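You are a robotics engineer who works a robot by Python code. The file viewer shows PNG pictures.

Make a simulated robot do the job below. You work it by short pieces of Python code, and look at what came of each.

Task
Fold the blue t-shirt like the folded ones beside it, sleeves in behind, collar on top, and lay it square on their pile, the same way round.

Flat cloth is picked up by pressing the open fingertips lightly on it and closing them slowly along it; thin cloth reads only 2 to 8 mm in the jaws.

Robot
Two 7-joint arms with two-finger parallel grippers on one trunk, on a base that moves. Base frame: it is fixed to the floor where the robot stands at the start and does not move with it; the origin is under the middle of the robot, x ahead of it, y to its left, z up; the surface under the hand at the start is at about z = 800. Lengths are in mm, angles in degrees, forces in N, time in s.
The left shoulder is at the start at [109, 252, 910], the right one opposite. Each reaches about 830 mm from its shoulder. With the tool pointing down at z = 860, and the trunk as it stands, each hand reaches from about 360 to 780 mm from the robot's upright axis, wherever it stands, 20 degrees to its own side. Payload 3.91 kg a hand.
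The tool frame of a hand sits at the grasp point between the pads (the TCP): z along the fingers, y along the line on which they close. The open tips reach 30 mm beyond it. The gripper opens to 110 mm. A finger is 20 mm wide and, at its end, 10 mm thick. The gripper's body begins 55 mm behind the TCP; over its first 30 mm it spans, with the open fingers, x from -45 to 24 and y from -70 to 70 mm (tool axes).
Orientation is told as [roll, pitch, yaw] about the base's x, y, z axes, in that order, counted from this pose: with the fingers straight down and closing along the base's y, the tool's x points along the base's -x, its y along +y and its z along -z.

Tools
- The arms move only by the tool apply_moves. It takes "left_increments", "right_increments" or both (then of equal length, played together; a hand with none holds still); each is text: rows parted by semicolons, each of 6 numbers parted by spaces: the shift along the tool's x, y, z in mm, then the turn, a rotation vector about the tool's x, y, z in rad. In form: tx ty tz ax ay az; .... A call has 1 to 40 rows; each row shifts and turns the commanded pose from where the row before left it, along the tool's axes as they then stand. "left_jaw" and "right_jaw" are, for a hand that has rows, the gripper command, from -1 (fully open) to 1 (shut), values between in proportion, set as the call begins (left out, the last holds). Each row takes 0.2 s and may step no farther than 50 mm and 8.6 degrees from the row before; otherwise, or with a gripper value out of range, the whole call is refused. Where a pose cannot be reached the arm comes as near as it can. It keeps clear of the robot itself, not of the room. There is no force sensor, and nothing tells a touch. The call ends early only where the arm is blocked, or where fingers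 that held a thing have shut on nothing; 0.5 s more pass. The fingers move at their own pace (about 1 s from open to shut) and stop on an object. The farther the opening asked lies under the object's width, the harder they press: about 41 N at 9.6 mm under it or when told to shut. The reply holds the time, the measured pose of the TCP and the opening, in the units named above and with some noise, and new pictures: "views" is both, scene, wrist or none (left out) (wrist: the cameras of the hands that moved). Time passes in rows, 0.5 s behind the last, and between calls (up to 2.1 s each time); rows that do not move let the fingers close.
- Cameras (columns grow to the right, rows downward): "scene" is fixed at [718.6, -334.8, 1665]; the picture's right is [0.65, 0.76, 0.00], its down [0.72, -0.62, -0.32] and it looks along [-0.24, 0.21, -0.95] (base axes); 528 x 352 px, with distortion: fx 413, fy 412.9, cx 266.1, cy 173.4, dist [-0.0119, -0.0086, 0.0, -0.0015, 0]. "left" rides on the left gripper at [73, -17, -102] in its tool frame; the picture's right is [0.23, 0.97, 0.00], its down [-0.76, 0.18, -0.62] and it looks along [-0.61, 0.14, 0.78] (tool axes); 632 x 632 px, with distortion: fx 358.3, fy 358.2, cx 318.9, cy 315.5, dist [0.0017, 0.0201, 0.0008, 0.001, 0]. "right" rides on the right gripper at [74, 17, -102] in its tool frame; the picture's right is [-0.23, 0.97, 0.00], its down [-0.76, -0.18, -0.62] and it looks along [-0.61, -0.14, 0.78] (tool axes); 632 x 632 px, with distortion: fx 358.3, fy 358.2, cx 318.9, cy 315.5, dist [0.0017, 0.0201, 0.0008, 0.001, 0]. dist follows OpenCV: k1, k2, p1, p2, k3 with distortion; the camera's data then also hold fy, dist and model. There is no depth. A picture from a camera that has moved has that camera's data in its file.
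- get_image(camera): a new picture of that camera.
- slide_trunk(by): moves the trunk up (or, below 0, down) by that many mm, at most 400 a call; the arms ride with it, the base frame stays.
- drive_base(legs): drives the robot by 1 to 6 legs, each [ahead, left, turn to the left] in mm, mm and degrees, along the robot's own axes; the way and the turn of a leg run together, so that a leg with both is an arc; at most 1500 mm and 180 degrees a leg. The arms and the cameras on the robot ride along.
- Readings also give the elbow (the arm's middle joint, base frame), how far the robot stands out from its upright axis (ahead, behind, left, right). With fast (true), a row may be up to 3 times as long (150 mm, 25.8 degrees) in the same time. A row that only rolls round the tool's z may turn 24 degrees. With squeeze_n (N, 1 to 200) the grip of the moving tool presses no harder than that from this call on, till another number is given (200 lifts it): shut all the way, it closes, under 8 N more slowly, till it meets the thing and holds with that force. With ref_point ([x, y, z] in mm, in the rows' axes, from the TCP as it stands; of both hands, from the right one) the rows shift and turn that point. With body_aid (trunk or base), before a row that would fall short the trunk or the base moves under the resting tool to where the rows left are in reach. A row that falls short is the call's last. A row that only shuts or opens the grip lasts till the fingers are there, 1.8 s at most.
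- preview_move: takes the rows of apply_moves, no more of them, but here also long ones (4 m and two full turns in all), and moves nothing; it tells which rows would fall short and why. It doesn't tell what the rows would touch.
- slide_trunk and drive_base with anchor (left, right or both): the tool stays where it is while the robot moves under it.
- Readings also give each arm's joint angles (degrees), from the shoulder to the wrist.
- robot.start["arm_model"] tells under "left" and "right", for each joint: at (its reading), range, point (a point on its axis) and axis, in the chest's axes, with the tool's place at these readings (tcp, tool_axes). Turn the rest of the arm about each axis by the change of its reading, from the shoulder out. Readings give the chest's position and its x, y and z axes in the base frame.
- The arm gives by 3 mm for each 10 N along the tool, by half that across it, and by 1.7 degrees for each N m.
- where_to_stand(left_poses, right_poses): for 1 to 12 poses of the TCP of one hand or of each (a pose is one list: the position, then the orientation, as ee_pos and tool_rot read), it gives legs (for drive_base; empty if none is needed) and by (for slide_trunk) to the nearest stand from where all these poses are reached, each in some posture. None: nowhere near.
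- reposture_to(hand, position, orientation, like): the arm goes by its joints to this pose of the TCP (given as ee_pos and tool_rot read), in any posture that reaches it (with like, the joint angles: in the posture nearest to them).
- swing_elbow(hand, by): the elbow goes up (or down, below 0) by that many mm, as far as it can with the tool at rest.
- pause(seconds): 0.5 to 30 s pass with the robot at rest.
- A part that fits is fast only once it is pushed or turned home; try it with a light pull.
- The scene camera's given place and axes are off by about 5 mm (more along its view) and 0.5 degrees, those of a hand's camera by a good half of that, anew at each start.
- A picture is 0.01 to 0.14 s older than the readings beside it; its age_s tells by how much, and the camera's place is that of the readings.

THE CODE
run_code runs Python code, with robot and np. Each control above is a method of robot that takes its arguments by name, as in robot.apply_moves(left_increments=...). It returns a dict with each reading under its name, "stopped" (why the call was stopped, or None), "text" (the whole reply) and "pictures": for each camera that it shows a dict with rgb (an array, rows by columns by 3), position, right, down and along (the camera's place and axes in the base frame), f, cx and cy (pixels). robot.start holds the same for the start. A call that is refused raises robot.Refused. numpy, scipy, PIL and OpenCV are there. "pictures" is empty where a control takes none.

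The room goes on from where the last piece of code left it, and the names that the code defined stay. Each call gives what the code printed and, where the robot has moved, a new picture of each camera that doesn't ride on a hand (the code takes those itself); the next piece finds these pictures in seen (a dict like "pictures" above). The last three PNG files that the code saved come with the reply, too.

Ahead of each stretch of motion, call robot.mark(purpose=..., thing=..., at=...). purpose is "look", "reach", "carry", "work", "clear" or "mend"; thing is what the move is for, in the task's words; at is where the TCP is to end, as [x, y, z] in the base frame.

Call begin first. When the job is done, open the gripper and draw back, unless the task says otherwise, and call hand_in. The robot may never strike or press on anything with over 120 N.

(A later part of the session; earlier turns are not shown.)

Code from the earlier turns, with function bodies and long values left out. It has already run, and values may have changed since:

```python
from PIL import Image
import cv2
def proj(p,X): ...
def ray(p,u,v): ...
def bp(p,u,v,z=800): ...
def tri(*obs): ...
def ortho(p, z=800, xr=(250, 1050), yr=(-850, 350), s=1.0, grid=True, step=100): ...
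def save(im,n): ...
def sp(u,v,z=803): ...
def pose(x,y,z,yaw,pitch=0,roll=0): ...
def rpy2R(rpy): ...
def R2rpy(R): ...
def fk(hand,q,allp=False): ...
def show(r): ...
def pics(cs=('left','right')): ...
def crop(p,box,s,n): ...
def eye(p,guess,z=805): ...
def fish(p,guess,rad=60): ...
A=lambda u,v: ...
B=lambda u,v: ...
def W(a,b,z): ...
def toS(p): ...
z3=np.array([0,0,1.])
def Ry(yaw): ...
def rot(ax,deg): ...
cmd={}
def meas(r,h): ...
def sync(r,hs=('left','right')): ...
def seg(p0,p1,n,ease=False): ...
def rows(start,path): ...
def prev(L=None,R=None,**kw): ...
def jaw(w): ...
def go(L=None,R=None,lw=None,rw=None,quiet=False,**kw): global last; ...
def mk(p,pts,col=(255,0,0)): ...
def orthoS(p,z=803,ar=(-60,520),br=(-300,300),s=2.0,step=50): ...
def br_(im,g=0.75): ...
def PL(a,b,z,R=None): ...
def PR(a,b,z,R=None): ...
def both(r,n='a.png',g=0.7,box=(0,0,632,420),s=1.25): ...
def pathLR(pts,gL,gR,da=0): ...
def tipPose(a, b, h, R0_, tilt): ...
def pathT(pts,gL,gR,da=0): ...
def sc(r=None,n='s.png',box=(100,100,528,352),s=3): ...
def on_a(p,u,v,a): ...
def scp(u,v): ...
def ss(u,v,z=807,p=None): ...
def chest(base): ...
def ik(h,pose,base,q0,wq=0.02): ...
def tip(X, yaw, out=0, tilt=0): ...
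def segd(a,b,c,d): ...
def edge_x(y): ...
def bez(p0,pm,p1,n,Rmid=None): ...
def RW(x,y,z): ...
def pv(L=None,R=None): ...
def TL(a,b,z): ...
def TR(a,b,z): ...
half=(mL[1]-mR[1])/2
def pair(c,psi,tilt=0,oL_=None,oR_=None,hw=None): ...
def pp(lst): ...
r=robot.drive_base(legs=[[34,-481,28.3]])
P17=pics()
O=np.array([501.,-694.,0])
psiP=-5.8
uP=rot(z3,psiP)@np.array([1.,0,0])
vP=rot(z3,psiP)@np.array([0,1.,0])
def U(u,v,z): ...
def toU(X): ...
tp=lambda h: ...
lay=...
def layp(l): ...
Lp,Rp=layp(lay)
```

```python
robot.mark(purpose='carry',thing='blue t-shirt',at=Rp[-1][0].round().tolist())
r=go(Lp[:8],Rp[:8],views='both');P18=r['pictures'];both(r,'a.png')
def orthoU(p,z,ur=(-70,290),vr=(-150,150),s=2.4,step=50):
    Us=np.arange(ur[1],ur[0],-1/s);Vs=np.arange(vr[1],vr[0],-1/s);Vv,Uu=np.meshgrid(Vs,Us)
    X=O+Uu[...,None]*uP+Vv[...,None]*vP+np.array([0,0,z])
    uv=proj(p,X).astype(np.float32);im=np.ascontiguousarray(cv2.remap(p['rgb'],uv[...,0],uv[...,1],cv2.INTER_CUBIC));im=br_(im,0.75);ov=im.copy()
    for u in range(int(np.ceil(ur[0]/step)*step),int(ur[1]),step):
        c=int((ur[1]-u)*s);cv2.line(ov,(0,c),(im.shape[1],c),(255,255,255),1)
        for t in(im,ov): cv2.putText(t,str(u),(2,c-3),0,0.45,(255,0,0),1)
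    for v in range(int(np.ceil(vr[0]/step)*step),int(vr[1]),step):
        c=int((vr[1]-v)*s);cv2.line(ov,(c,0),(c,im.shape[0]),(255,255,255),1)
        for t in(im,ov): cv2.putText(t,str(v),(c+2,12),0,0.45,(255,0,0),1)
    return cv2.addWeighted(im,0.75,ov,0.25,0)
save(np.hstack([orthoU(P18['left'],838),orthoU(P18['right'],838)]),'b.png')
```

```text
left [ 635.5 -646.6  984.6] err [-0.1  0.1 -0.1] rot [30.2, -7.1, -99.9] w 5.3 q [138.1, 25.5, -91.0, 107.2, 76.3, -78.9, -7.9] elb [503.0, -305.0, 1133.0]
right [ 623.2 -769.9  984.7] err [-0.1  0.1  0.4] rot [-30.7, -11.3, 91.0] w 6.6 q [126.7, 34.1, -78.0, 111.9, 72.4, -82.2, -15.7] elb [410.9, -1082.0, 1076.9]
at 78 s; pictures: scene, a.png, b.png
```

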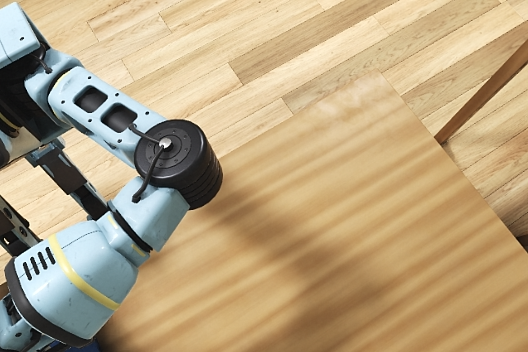

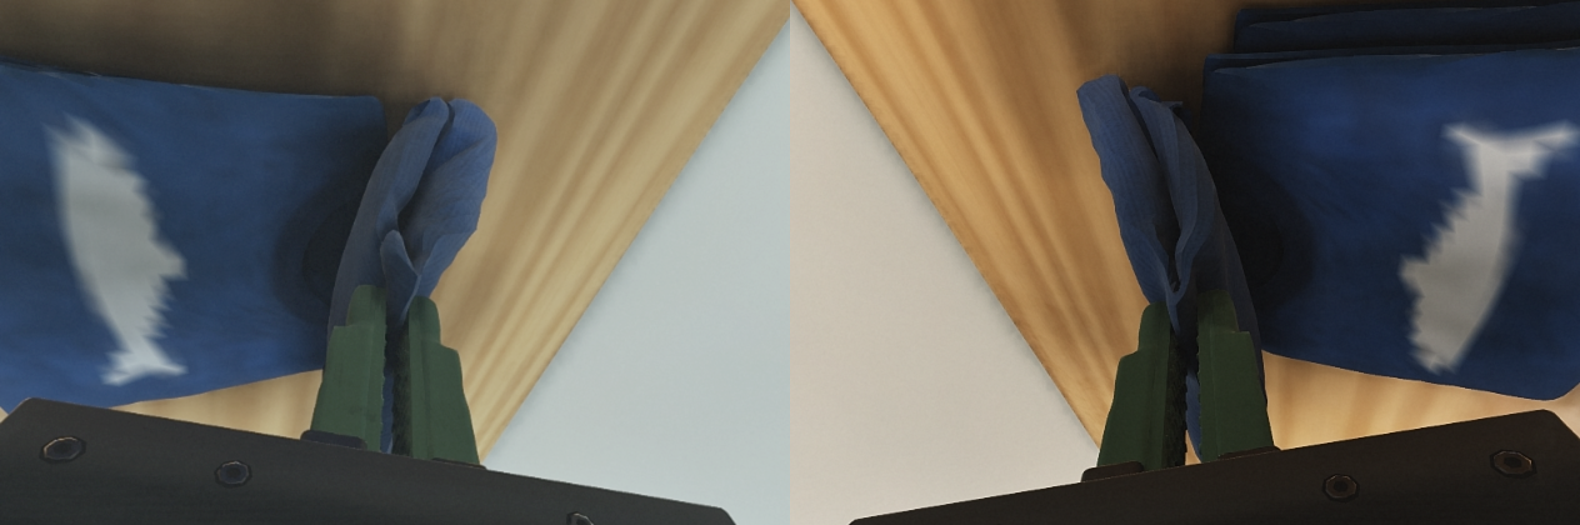

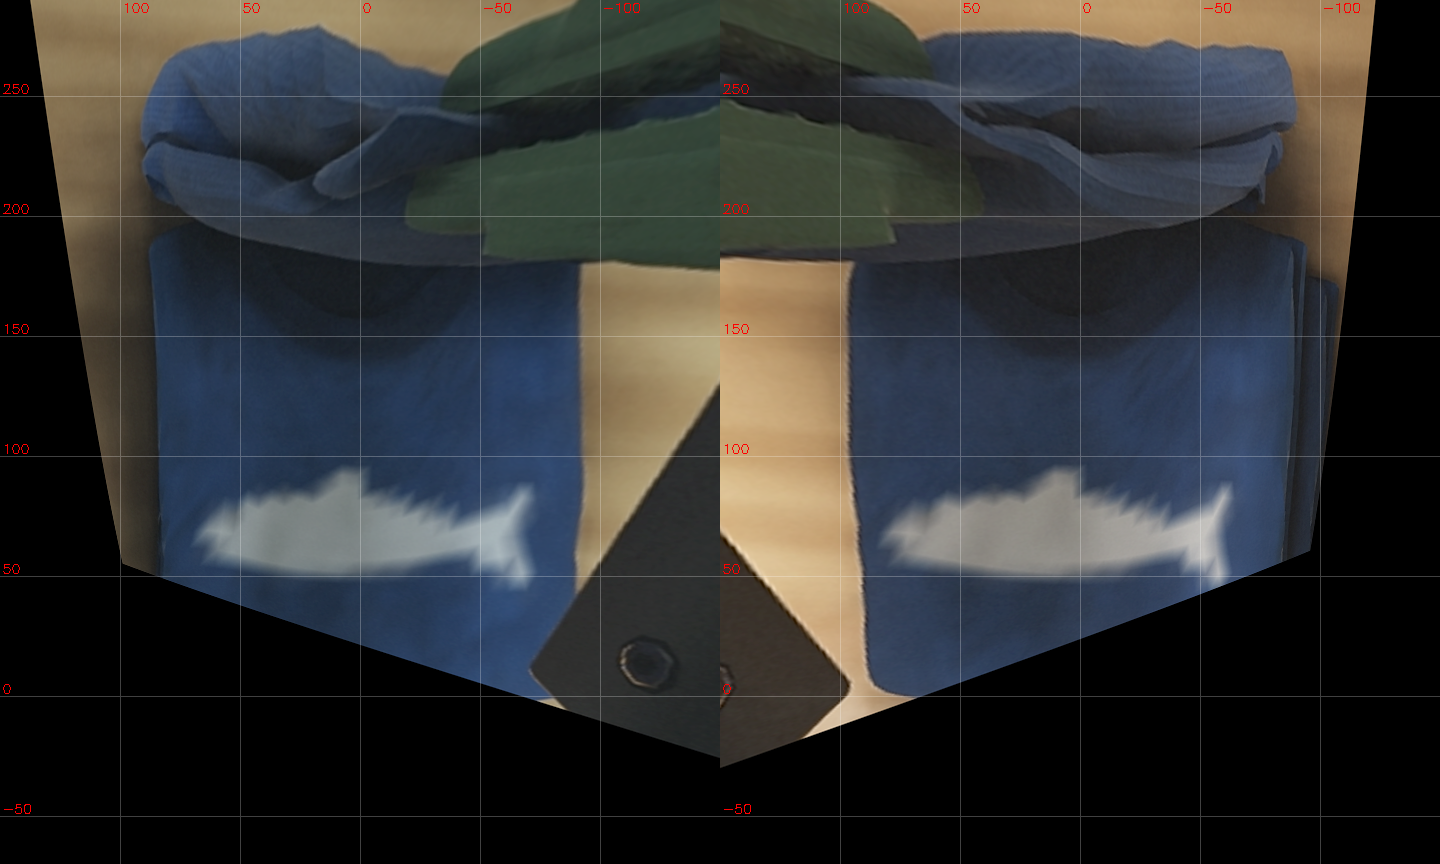

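```python
r=go(Lp[8:],Rp[8:],views='both');P19=r['pictures'];both(r,'a.png',box=(0,0,632,420))
save(np.hstack([orthoU(P19['left'],850),orthoU(P19['right'],850)]),'b.png')
```

```text
left [ 503.5 -633.7  884.4] err [-0.6 -0.4  0.6] rot [40.1, -6.1, -101.0] w 5.3 q [131.3, 22.6, -101.9, 138.3, 49.4, -89.3, 26.4] elb [515.3, -321.1, 1091.0]
right [ 494.1 -755.8  883.1] err [ 2.3  0.8 -0.3] rot [-40.5, -9.9, 92.9] w 6.6 q [116.3, 36.8, -89.8, 143.8, 42.4, -89.3, 11.3] elb [402.2, -1094.0, 1018.0]
at 82 s; pictures: scene, a.png, b.png
```

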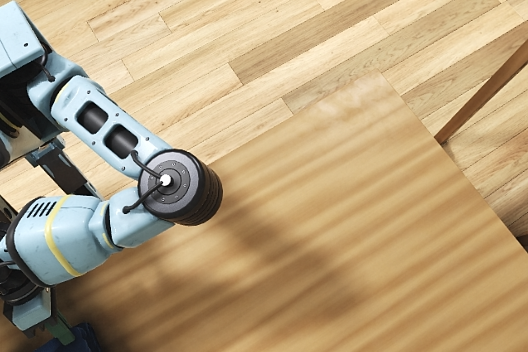

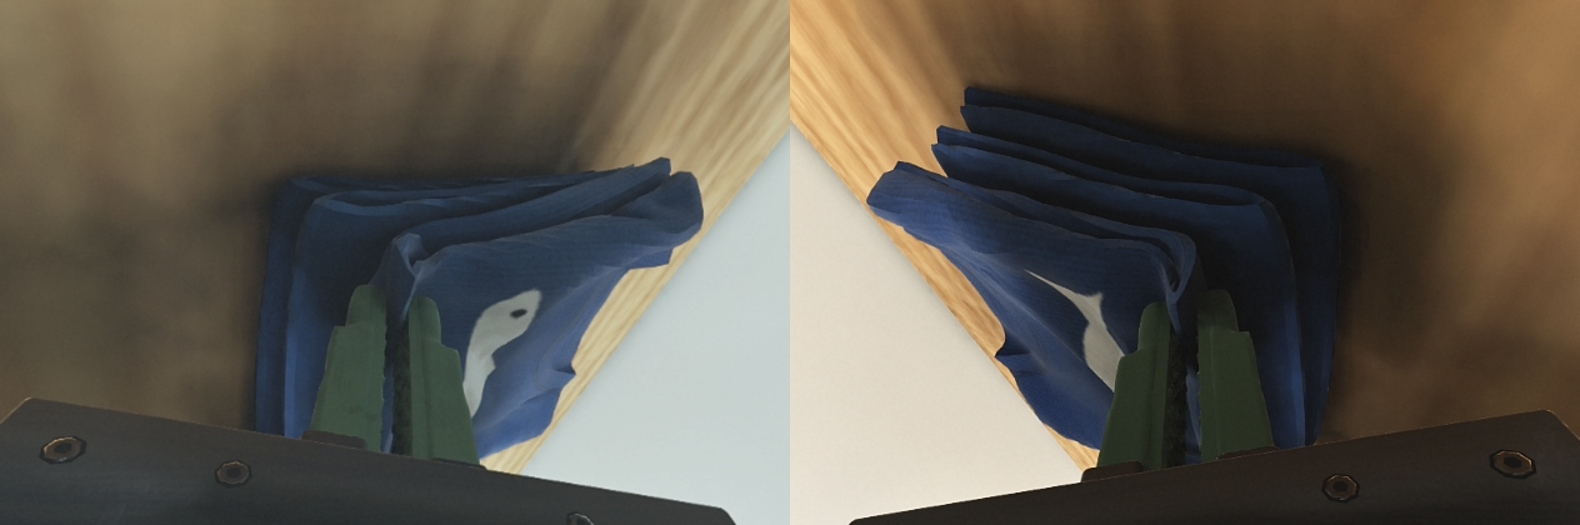

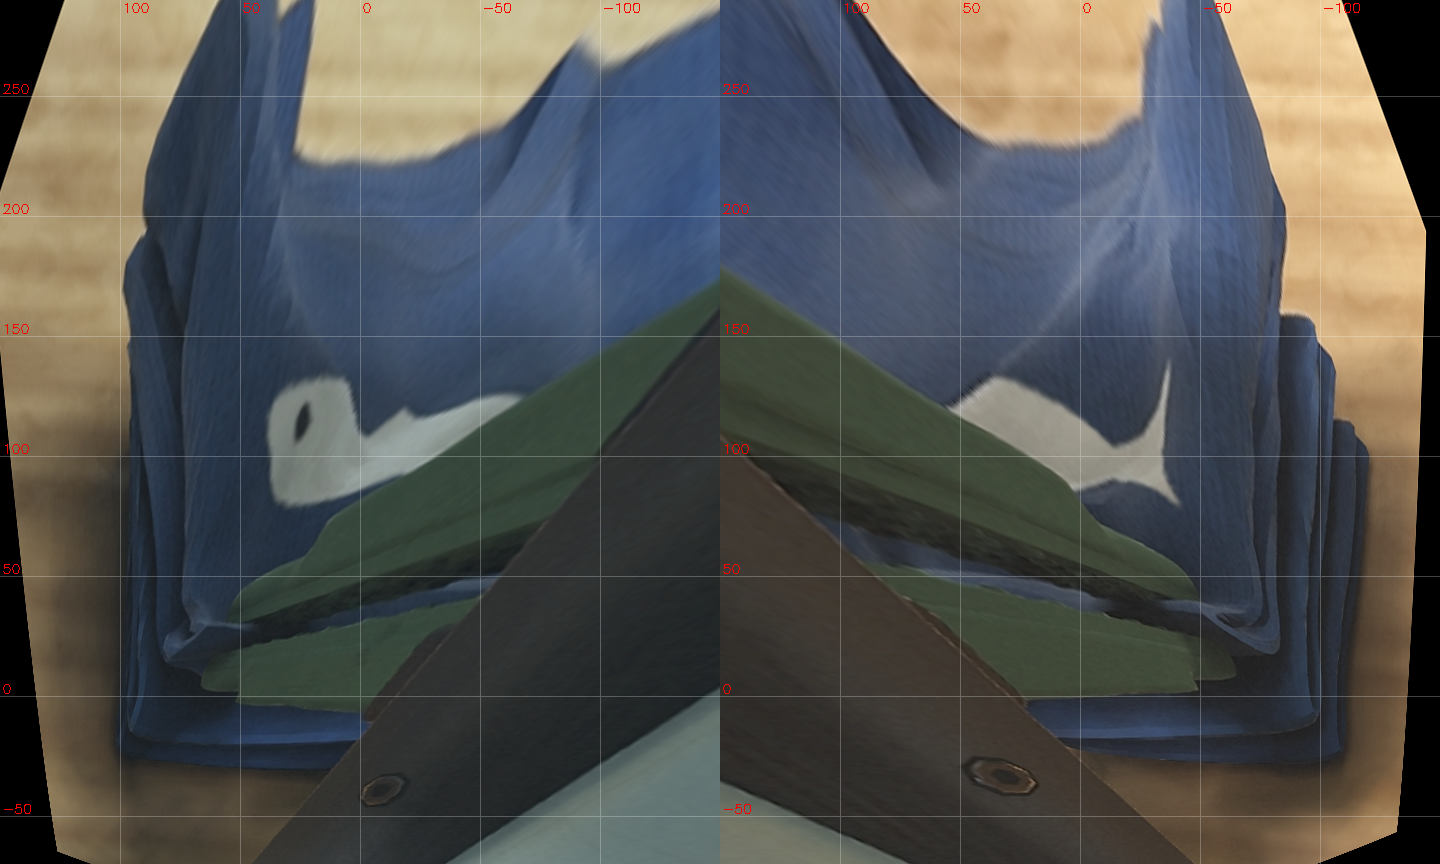

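```python
Image.fromarray(br_(P19['left']['rgb'],0.5)).crop((190,100,590,400)).resize((1600,1200),Image.BICUBIC).save('a.png')
Image.fromarray(br_(P19['right']['rgb'],0.5)).crop((40,50,460,400)).resize((1512,1260),Image.BICUBIC).save('b.png')
print(toU(P19['left']['position']),toU(P19['right']['position']))
def on_u(p,x,y,u):
    o,d=ray(p,x,y);t=((U(u,0,0)-o)@uP)/(d@uP);return toU(o+t*d)
def on_v(p,x,y,v):
    o,d=ray(p,x,y);t=((U(0,v,0)-o)@vP)/(d@vP);return toU(o+t*d)
print('eye',[on_u(P19['left'],518/1.25,313/1.25,u) for u in (65,72,80)])
print('L shoulder',[on_u(P19['left'],693/1.25,173/1.25,u) for u in (170,185,200)])
print('L hem',[on_u(P19['left'],668/1.25,158/1.25,u) for u in (185,200,215)])
print('R shoulder',[on_u(P19['right'],(868-790)/1.25,200/1.25,u) for u in (170,185,200)])
print('R hem',[on_u(P19['right'],(898-790)/1.25,162/1.25,u) for u in (185,200,215)])
print('R pile',[on_u(P19['right'],(938-790)/1.25,127/1.25,u) for u in (180,190)])
print('near edge',[toU(bp(P19['left'],300/1.25,260/1.25,z)) for z in (830,838)],[toU(bp(P19['right'],(1295-790)/1.25,290/1.25,z)) for z in (830,838)])
```

```text
[-75.  146.9 943.1] [ -65.7 -157.5  936.5]
eye [array([ 65. ,  56. , 874.2]), array([ 72. ,  51.5, 870.8]), array([ 80. ,  46.3, 866.8])]
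L shoulder [array([170. ,  98.9, 866.8]), array([185. ,  96. , 862.2]), array([200. ,  93. , 857.5])]
L hem [array([185. ,  96.9, 847.8]), array([200. ,  94. , 842.4]), array([215. ,  91.1, 836.9])]
R shoulder [array([170. , -88. , 881.5]), array([185. , -83.6, 878. ]), array([200. , -79.1, 874.5])]
R hem [array([185. , -89.9, 856.3]), array([200. , -85.8, 851.5]), array([215. , -81.8, 846.8])]
R pile [array([180. , -94.8, 832.4]), array([190. , -92.2, 828.2])]
near edge [array([ -4.7,  65. , 830. ]), array([ -9.7,  70.8, 838. ])] [array([ -4.1, -53.2, 830. ]), array([ -8.7, -61.1, 838. ])]
at 82 s; pictures: a.png, b.png
```

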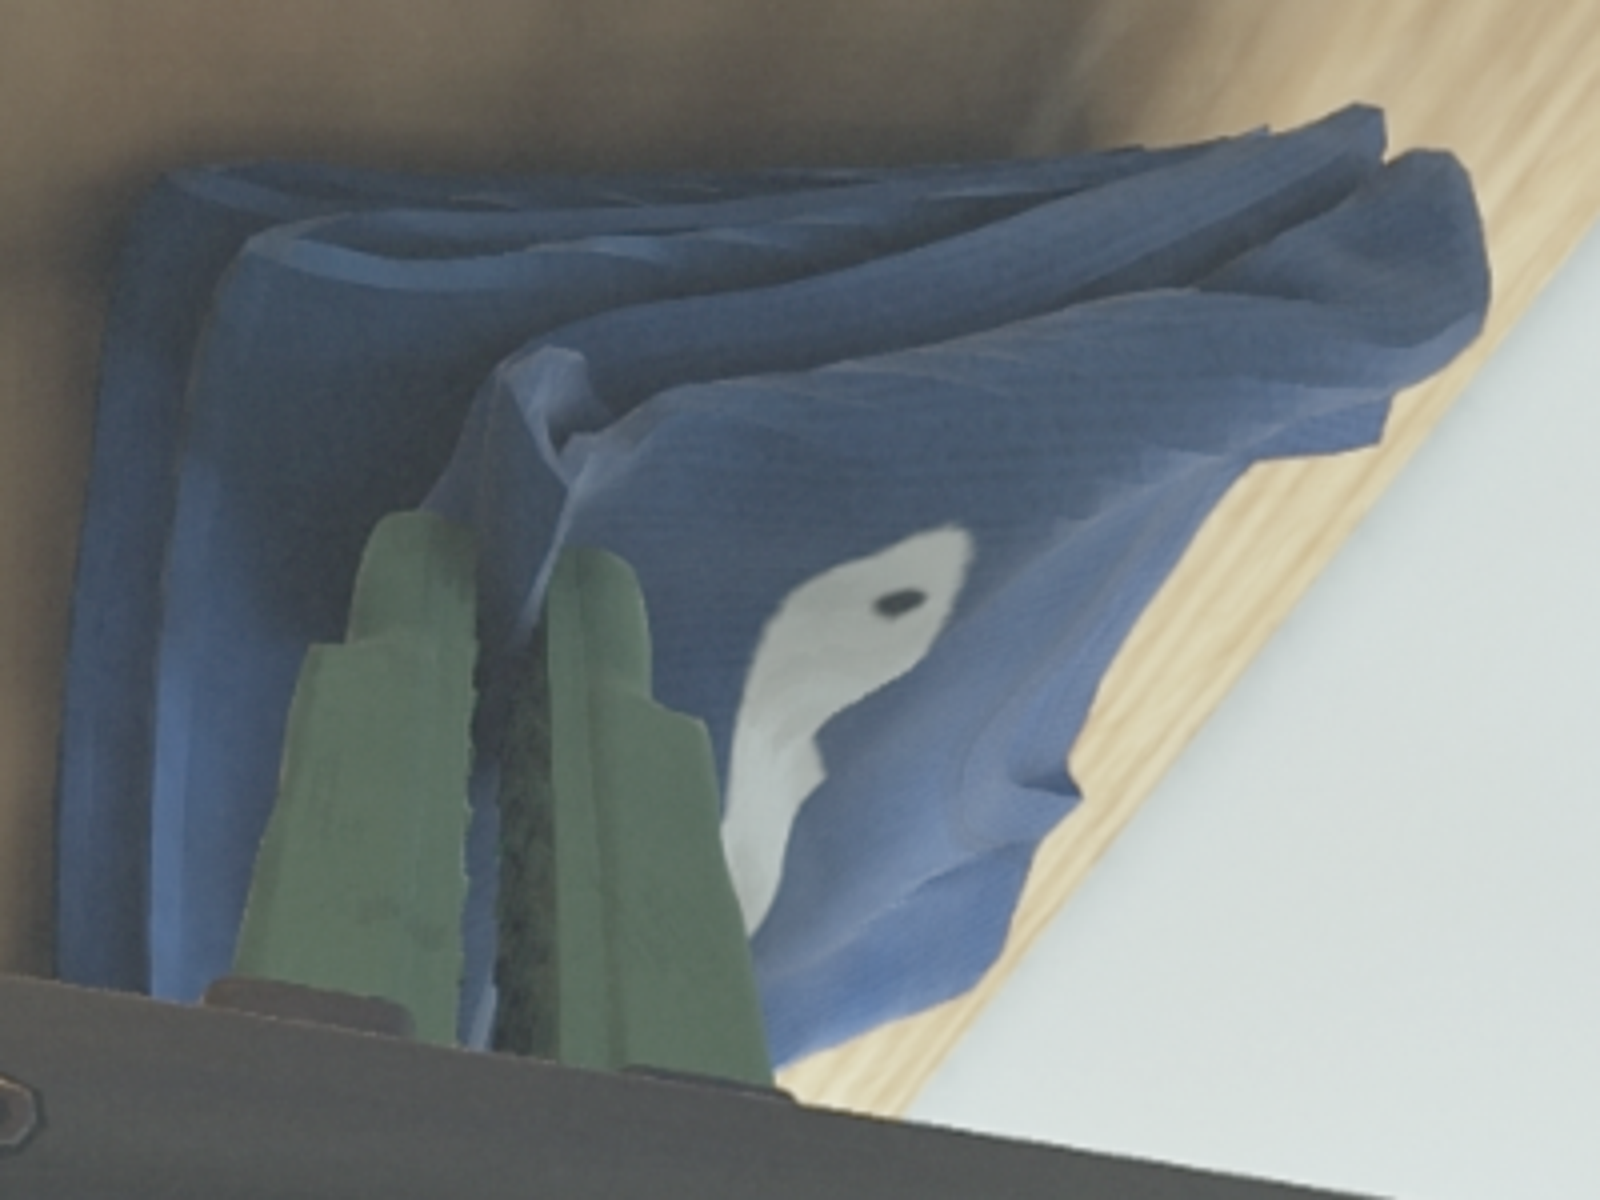

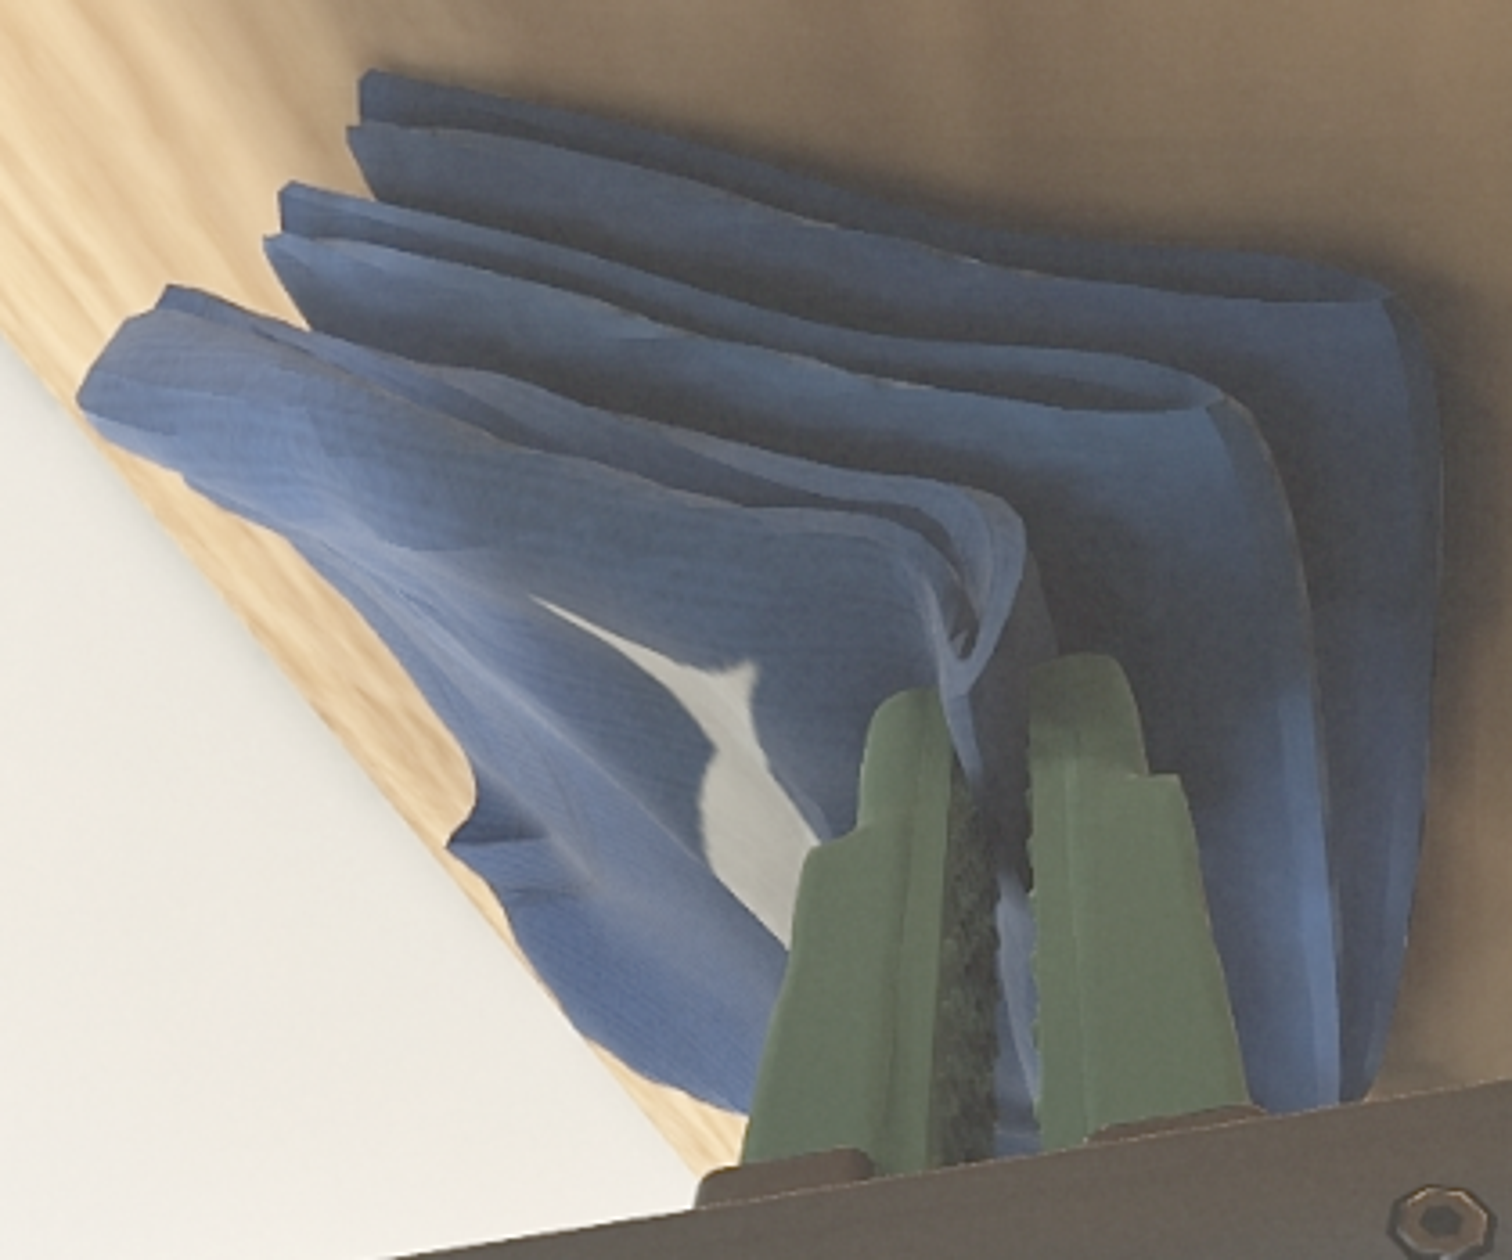

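```python
rel=[(14,0,859,38),(13,0,858,37),(13,0,859,37),(12,0,860,37),(5,0,866,35),(-7,0,878,31),(-18,0,894,27),(-26,0,916,24),(-28,0,946,22),(-24,0,980,22),(-18,0,1010,22),(-14,0,1025,22)]
Lp,Rp=layp(rel);t=pv(Lp,Rp);print(t)
if 'every row' in t:
    r=go(Lp[:2],Rp[:2],quiet=True)
    robot.mark(purpose='clear',thing='blue t-shirt',at=Rp[-1][0].round().tolist())
    r=go(Lp[2:4],Rp[2:4],lw=28,rw=28,views='wrist');both(r,'b.png')
```

```text
left hand would fall short: row 12 (row 12: the arm would meet the robot's body; short by 16.0 mm and 0.0 degrees; the last pose is in reach with the trunk moved by 50.0 mm; with body_aid the robot looks for a place from which the rows are in reach)
at 84 s; pictures: scene
```

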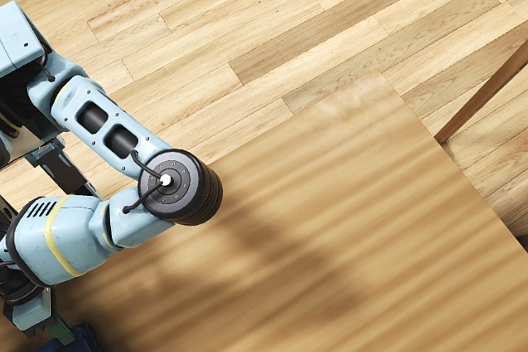

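```python
rel=[(14,0,859,38),(13,0,858,37),(13,0,859,37),(12,0,860,37),(5,0,866,35),(-7,0,878,31),(-18,0,894,27),(-24,0,916,23)]
Lp,Rp=layp(rel)
for u,z,tl,hw in[(-20,944,18,60),(-6,972,14,68),(12,996,11,78),(28,1012,9,87),(36,1020,8,92)]:
    a_,b_=pair(U(u,0,z),psiP,tl,hw=hw);Lp.append(a_);Rp.append(b_)
t=pv(Lp,Rp);print(t)
if 'every row' in t:
    r=go(Lp[:2],Rp[:2],quiet=True)
    robot.mark(purpose='clear',thing='blue t-shirt',at=Rp[-1][0].round().tolist())
    r=go(Lp[2:4],Rp[2:4],lw=28,rw=28,views='wrist');both(r,'b.png')
```

```text
every row is in reach
left [ 501.3 -632.5  883.7] err [ 0.   0.5 -0. ] rot [37.2, -6.6, -100.9] w 28.1 q [131.1, 23.6, -100.6, 137.8, 52.5, -87.8, 25.0] elb [513.9, -315.8, 1090.0]
right [ 489.2 -756.4  882.8] err [ 0.2 -0.  -0.5] rot [-37.8, -10.5, 92.4] w 27.7 q [116.3, 37.2, -88.6, 143.7, 45.9, -88.8, 11.1] elb [399.9, -1095.9, 1019.1]
at 88 s; pictures: scene, b.png
```

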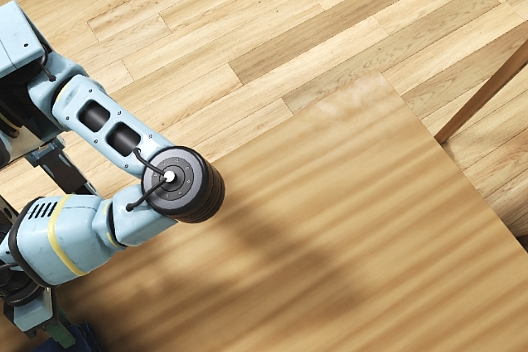

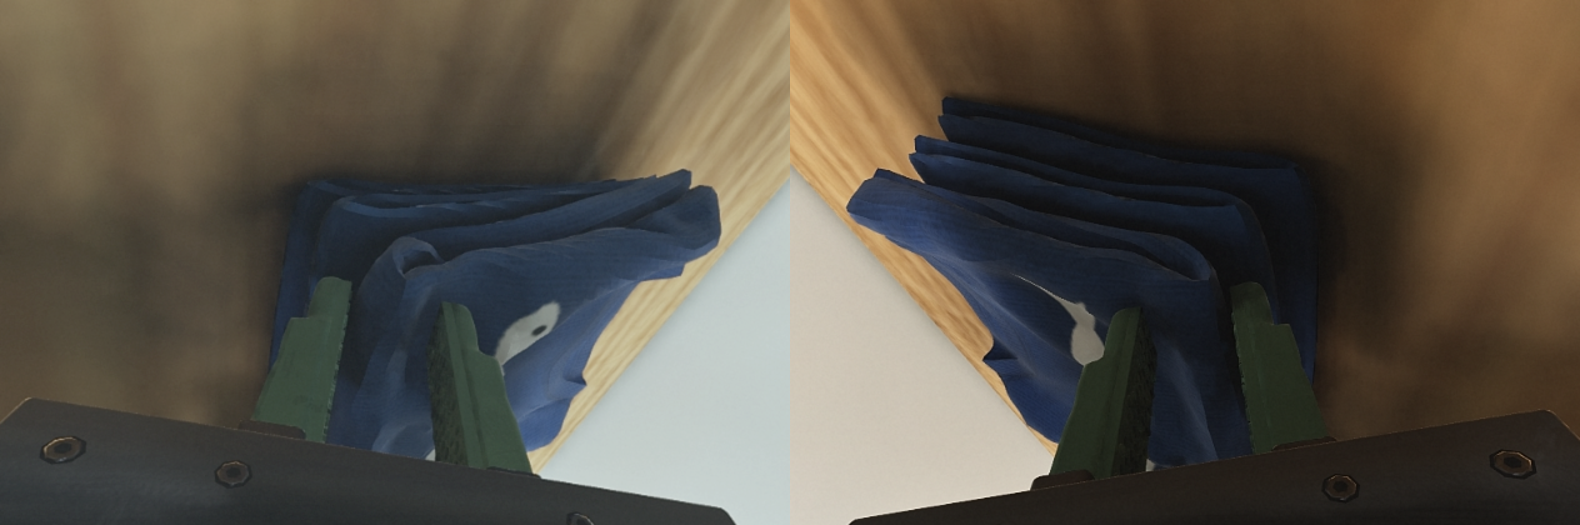

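```python
r=go(Lp[4:],Rp[4:],views='both');P20=r['pictures'];both(r,'a.png')
save(np.hstack([orthoU(P20['left'],862),orthoU(P20['right'],862)]),'b.png')
crop(P20['scene'],(0,272,160,352),8,'c.png')
```

```text
left [ 542.5 -601.4 1049.7] err [0.1 0.1 0.3] rot [8.2, -8.0, -97.0] w 28.1 q [141.6, 30.4, -78.6, 109.5, 105.6, -94.4, -8.2] elb [487.8, -276.1, 1153.0]
right [ 523.3 -796.2 1049.1] err [ 0.5 -0.7  0.2] rot [-8.0, -12.9, 86.3] w 27.7 q [131.4, 37.4, -66.6, 113.2, 103.2, -98.8, -11.8] elb [395.1, -1098.9, 1103.9]
at 90 s; pictures: scene, a.png, b.png, c.png
```

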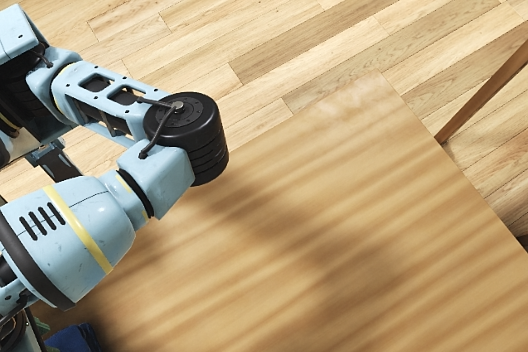

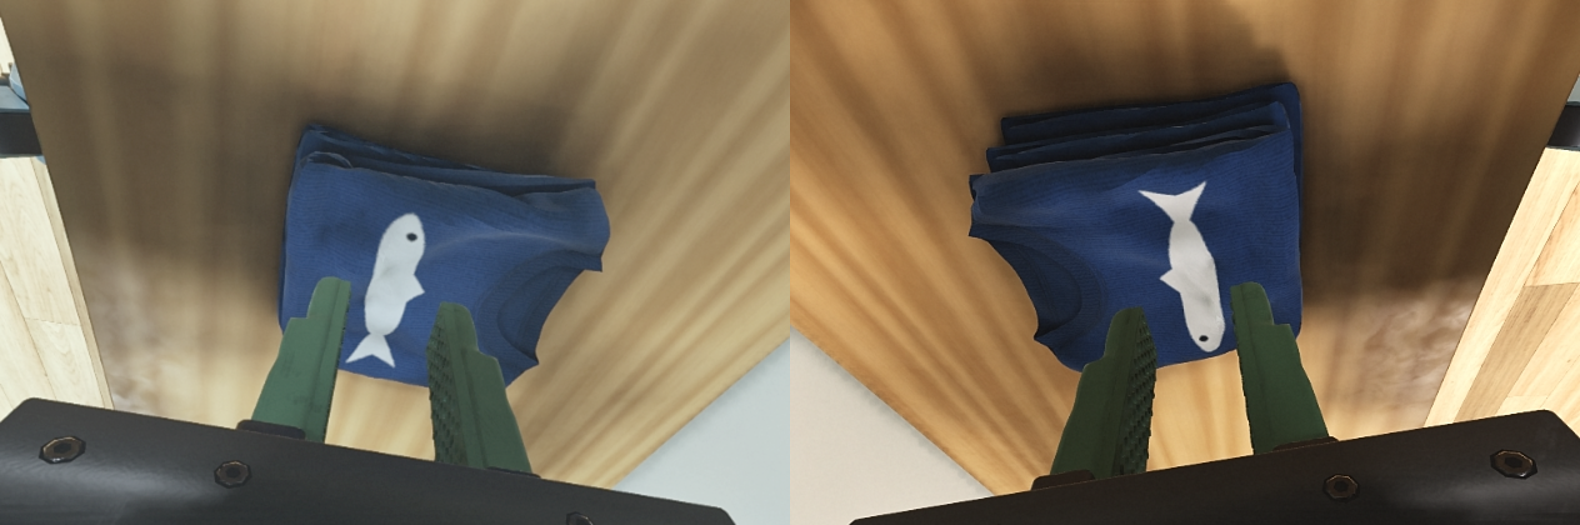

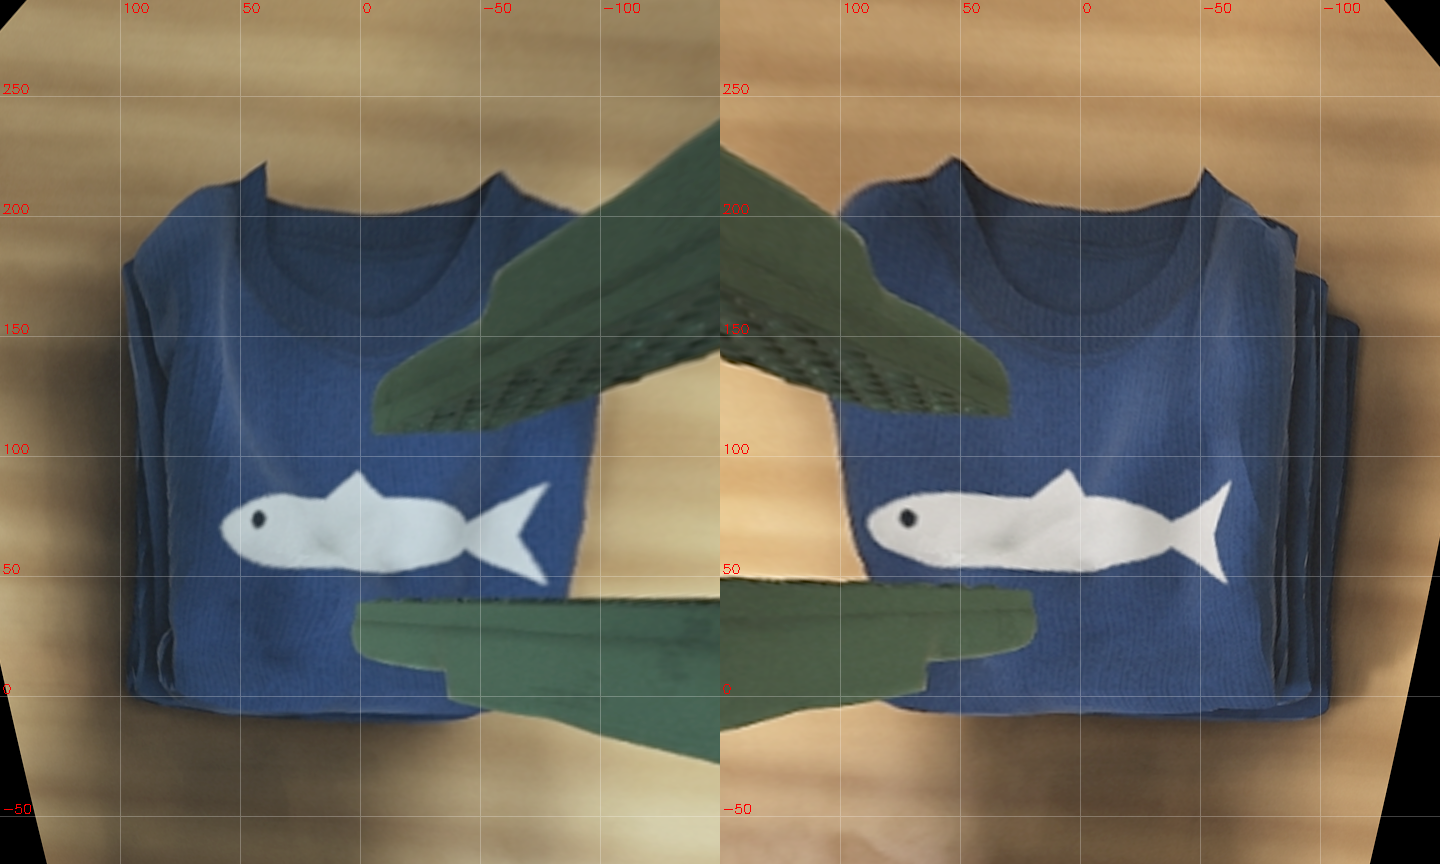

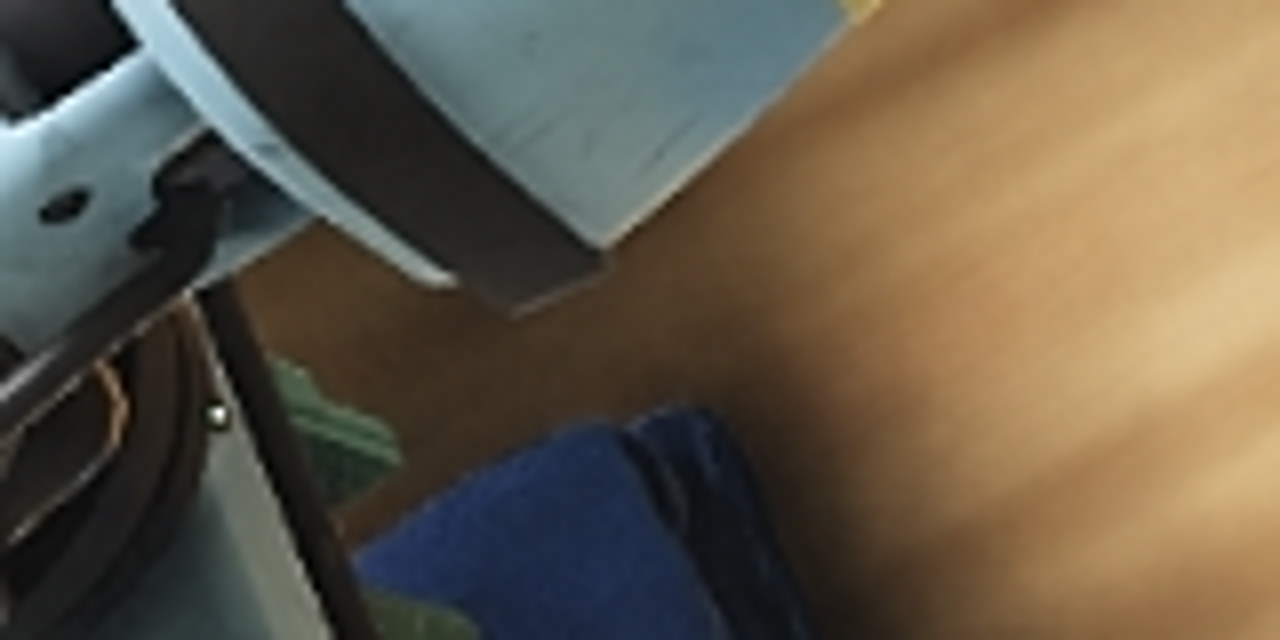

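```python
Lq=[];Rq=[]
for u,z,tl,hw in[(38,1028,7,104),(38,1038,6,120),(38,1044,5,132)]:
    a_,b_=pair(U(u,0,z),psiP,tl,hw=hw);Lq.append(a_);Rq.append(b_)
t=pv(Lq,Rq);print(t)
if 'every row' in t:
    robot.mark(purpose='clear',thing='blue t-shirt',at=Rq[-1][0].round().tolist())
    r=go(Lq,Rq,lw=110,rw=110,views='both')
P21=pics();both({'pictures':P21},'a.png')
Lc=lambda u,v:(P20['left'],u/1.25,v/1.25);Rc=lambda u,v:(P20['right'],(u-790)/1.25,v/1.25)
for nm,l,rr in[('eye',(412,237),(1204,338)),('fin',(423,294),(1161,278)),('tail near',(346,362),(1206,181)),('tail far',(392,368),(1138,191)),('neck L',(602,271),(1034,339)),('neck R',(538,364),(969,236))]:
    X,e=tri(Lc(*l),Rc(*rr));print(nm,toU(X),e)
save(np.hstack([orthoU(P21['left'],862),orthoU(P21['right'],862)]),'b.png')
```

```text
every row is in reach
left [ 549.8 -562.1 1074.3] err [-0.2  0.   0.7] rot [4.9, -8.1, -96.6] w 109.9 q [142.2, 35.0, -76.1, 106.8, 110.5, -99.4, -13.5] elb [477.0, -251.1, 1152.8]
right [ 522.2 -835.8 1073.4] err [-0.  -0.2  0.3] rot [-5.2, -13.0, 85.4] w 109.9 q [132.4, 41.5, -63.9, 109.7, 108.0, -103.4, -16.5] elb [377.9, -1117.0, 1108.0]
eye [ 68.8  52.4 881.8] [0.4, 0.4]
fin [ 92.2   2.  866.5] [0.4, 0.4]
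tail near [ 45.1 -66.8 873.7] [0.2, 0.2]
tail far [ 84.9 -68.5 874.4] [1.0, 1.0]
neck L [216.2  44.3 871.1] [0.4, 0.4]
neck R [215.  -54.2 867.3] [0.4, 0.4]
at 92 s; pictures: scene, a.png, b.png
```

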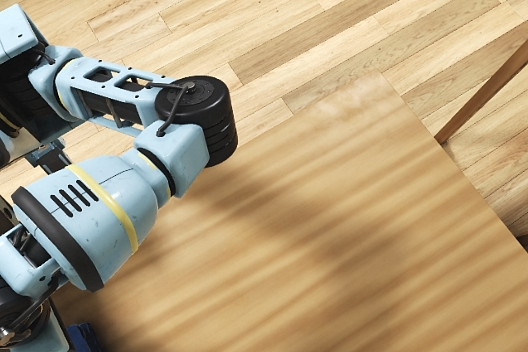

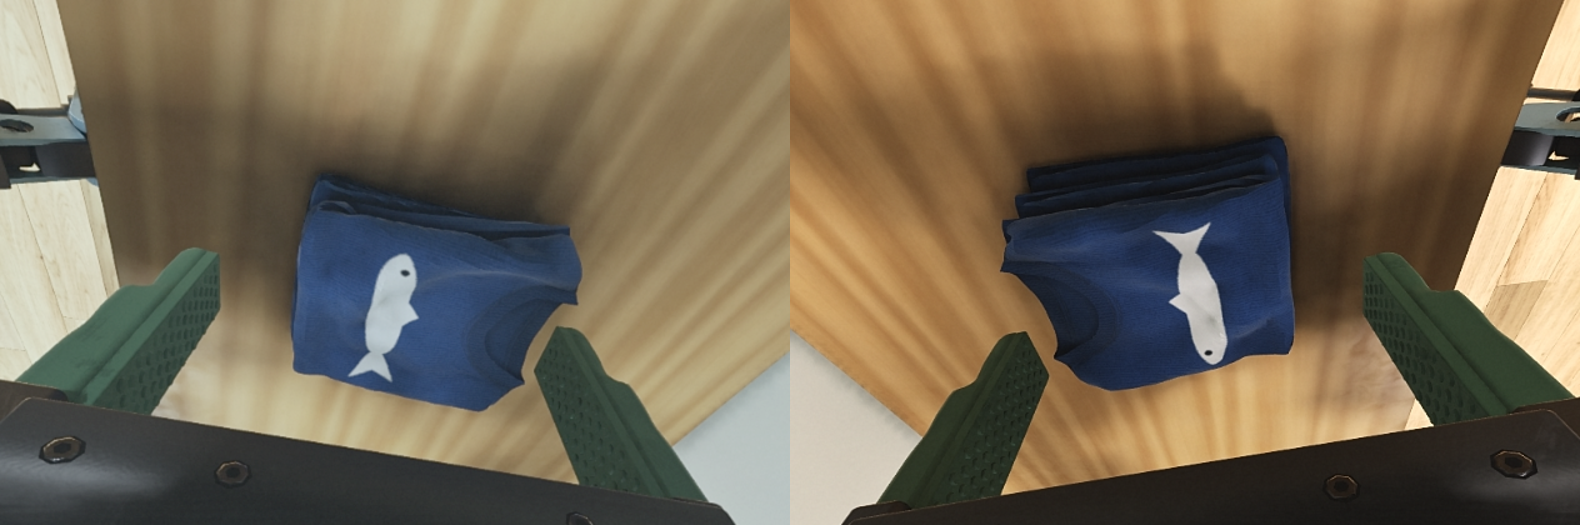

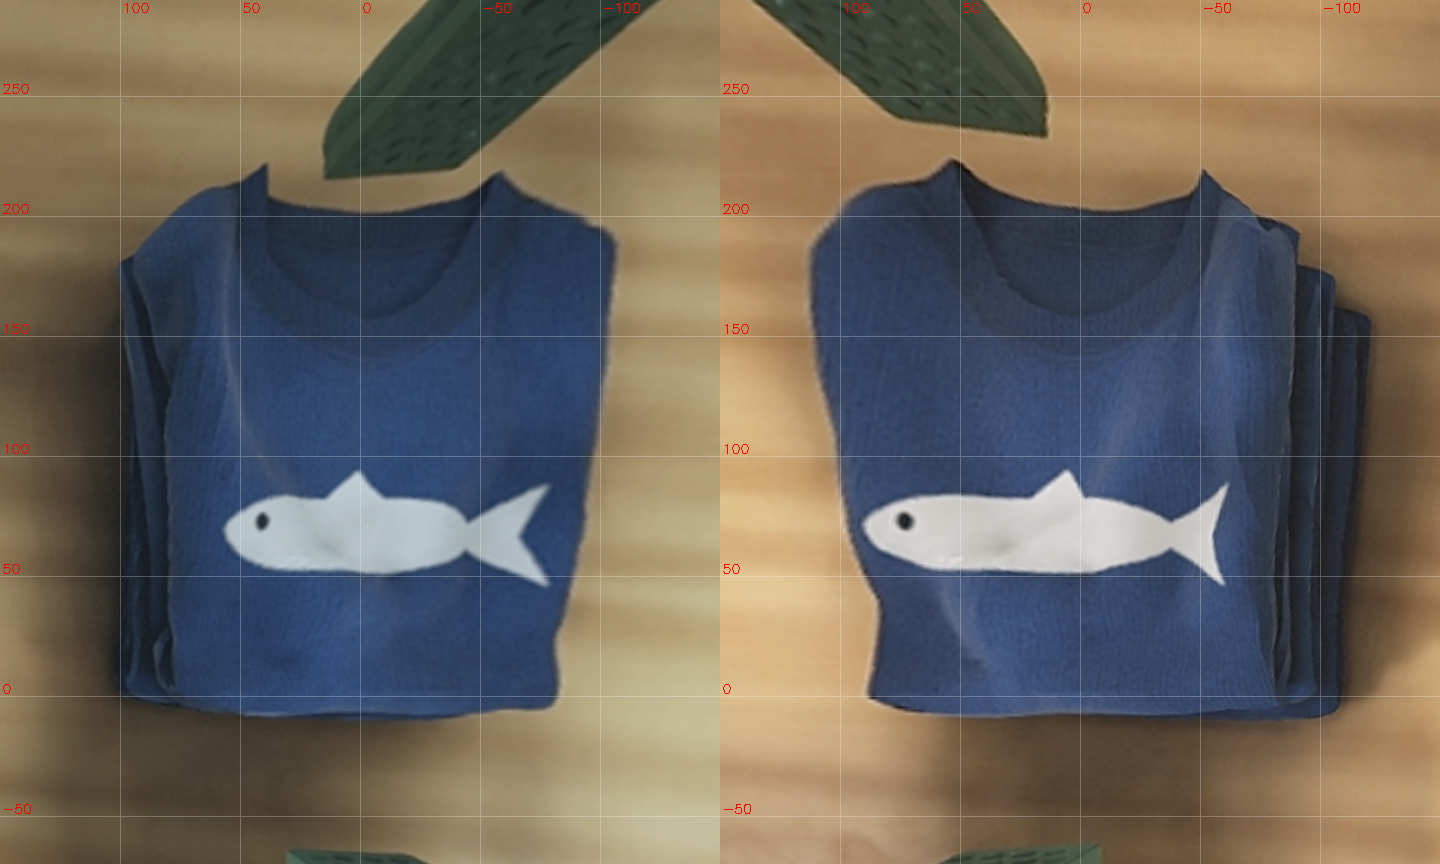

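Request:
hand_in()

```text
Handed in.
```

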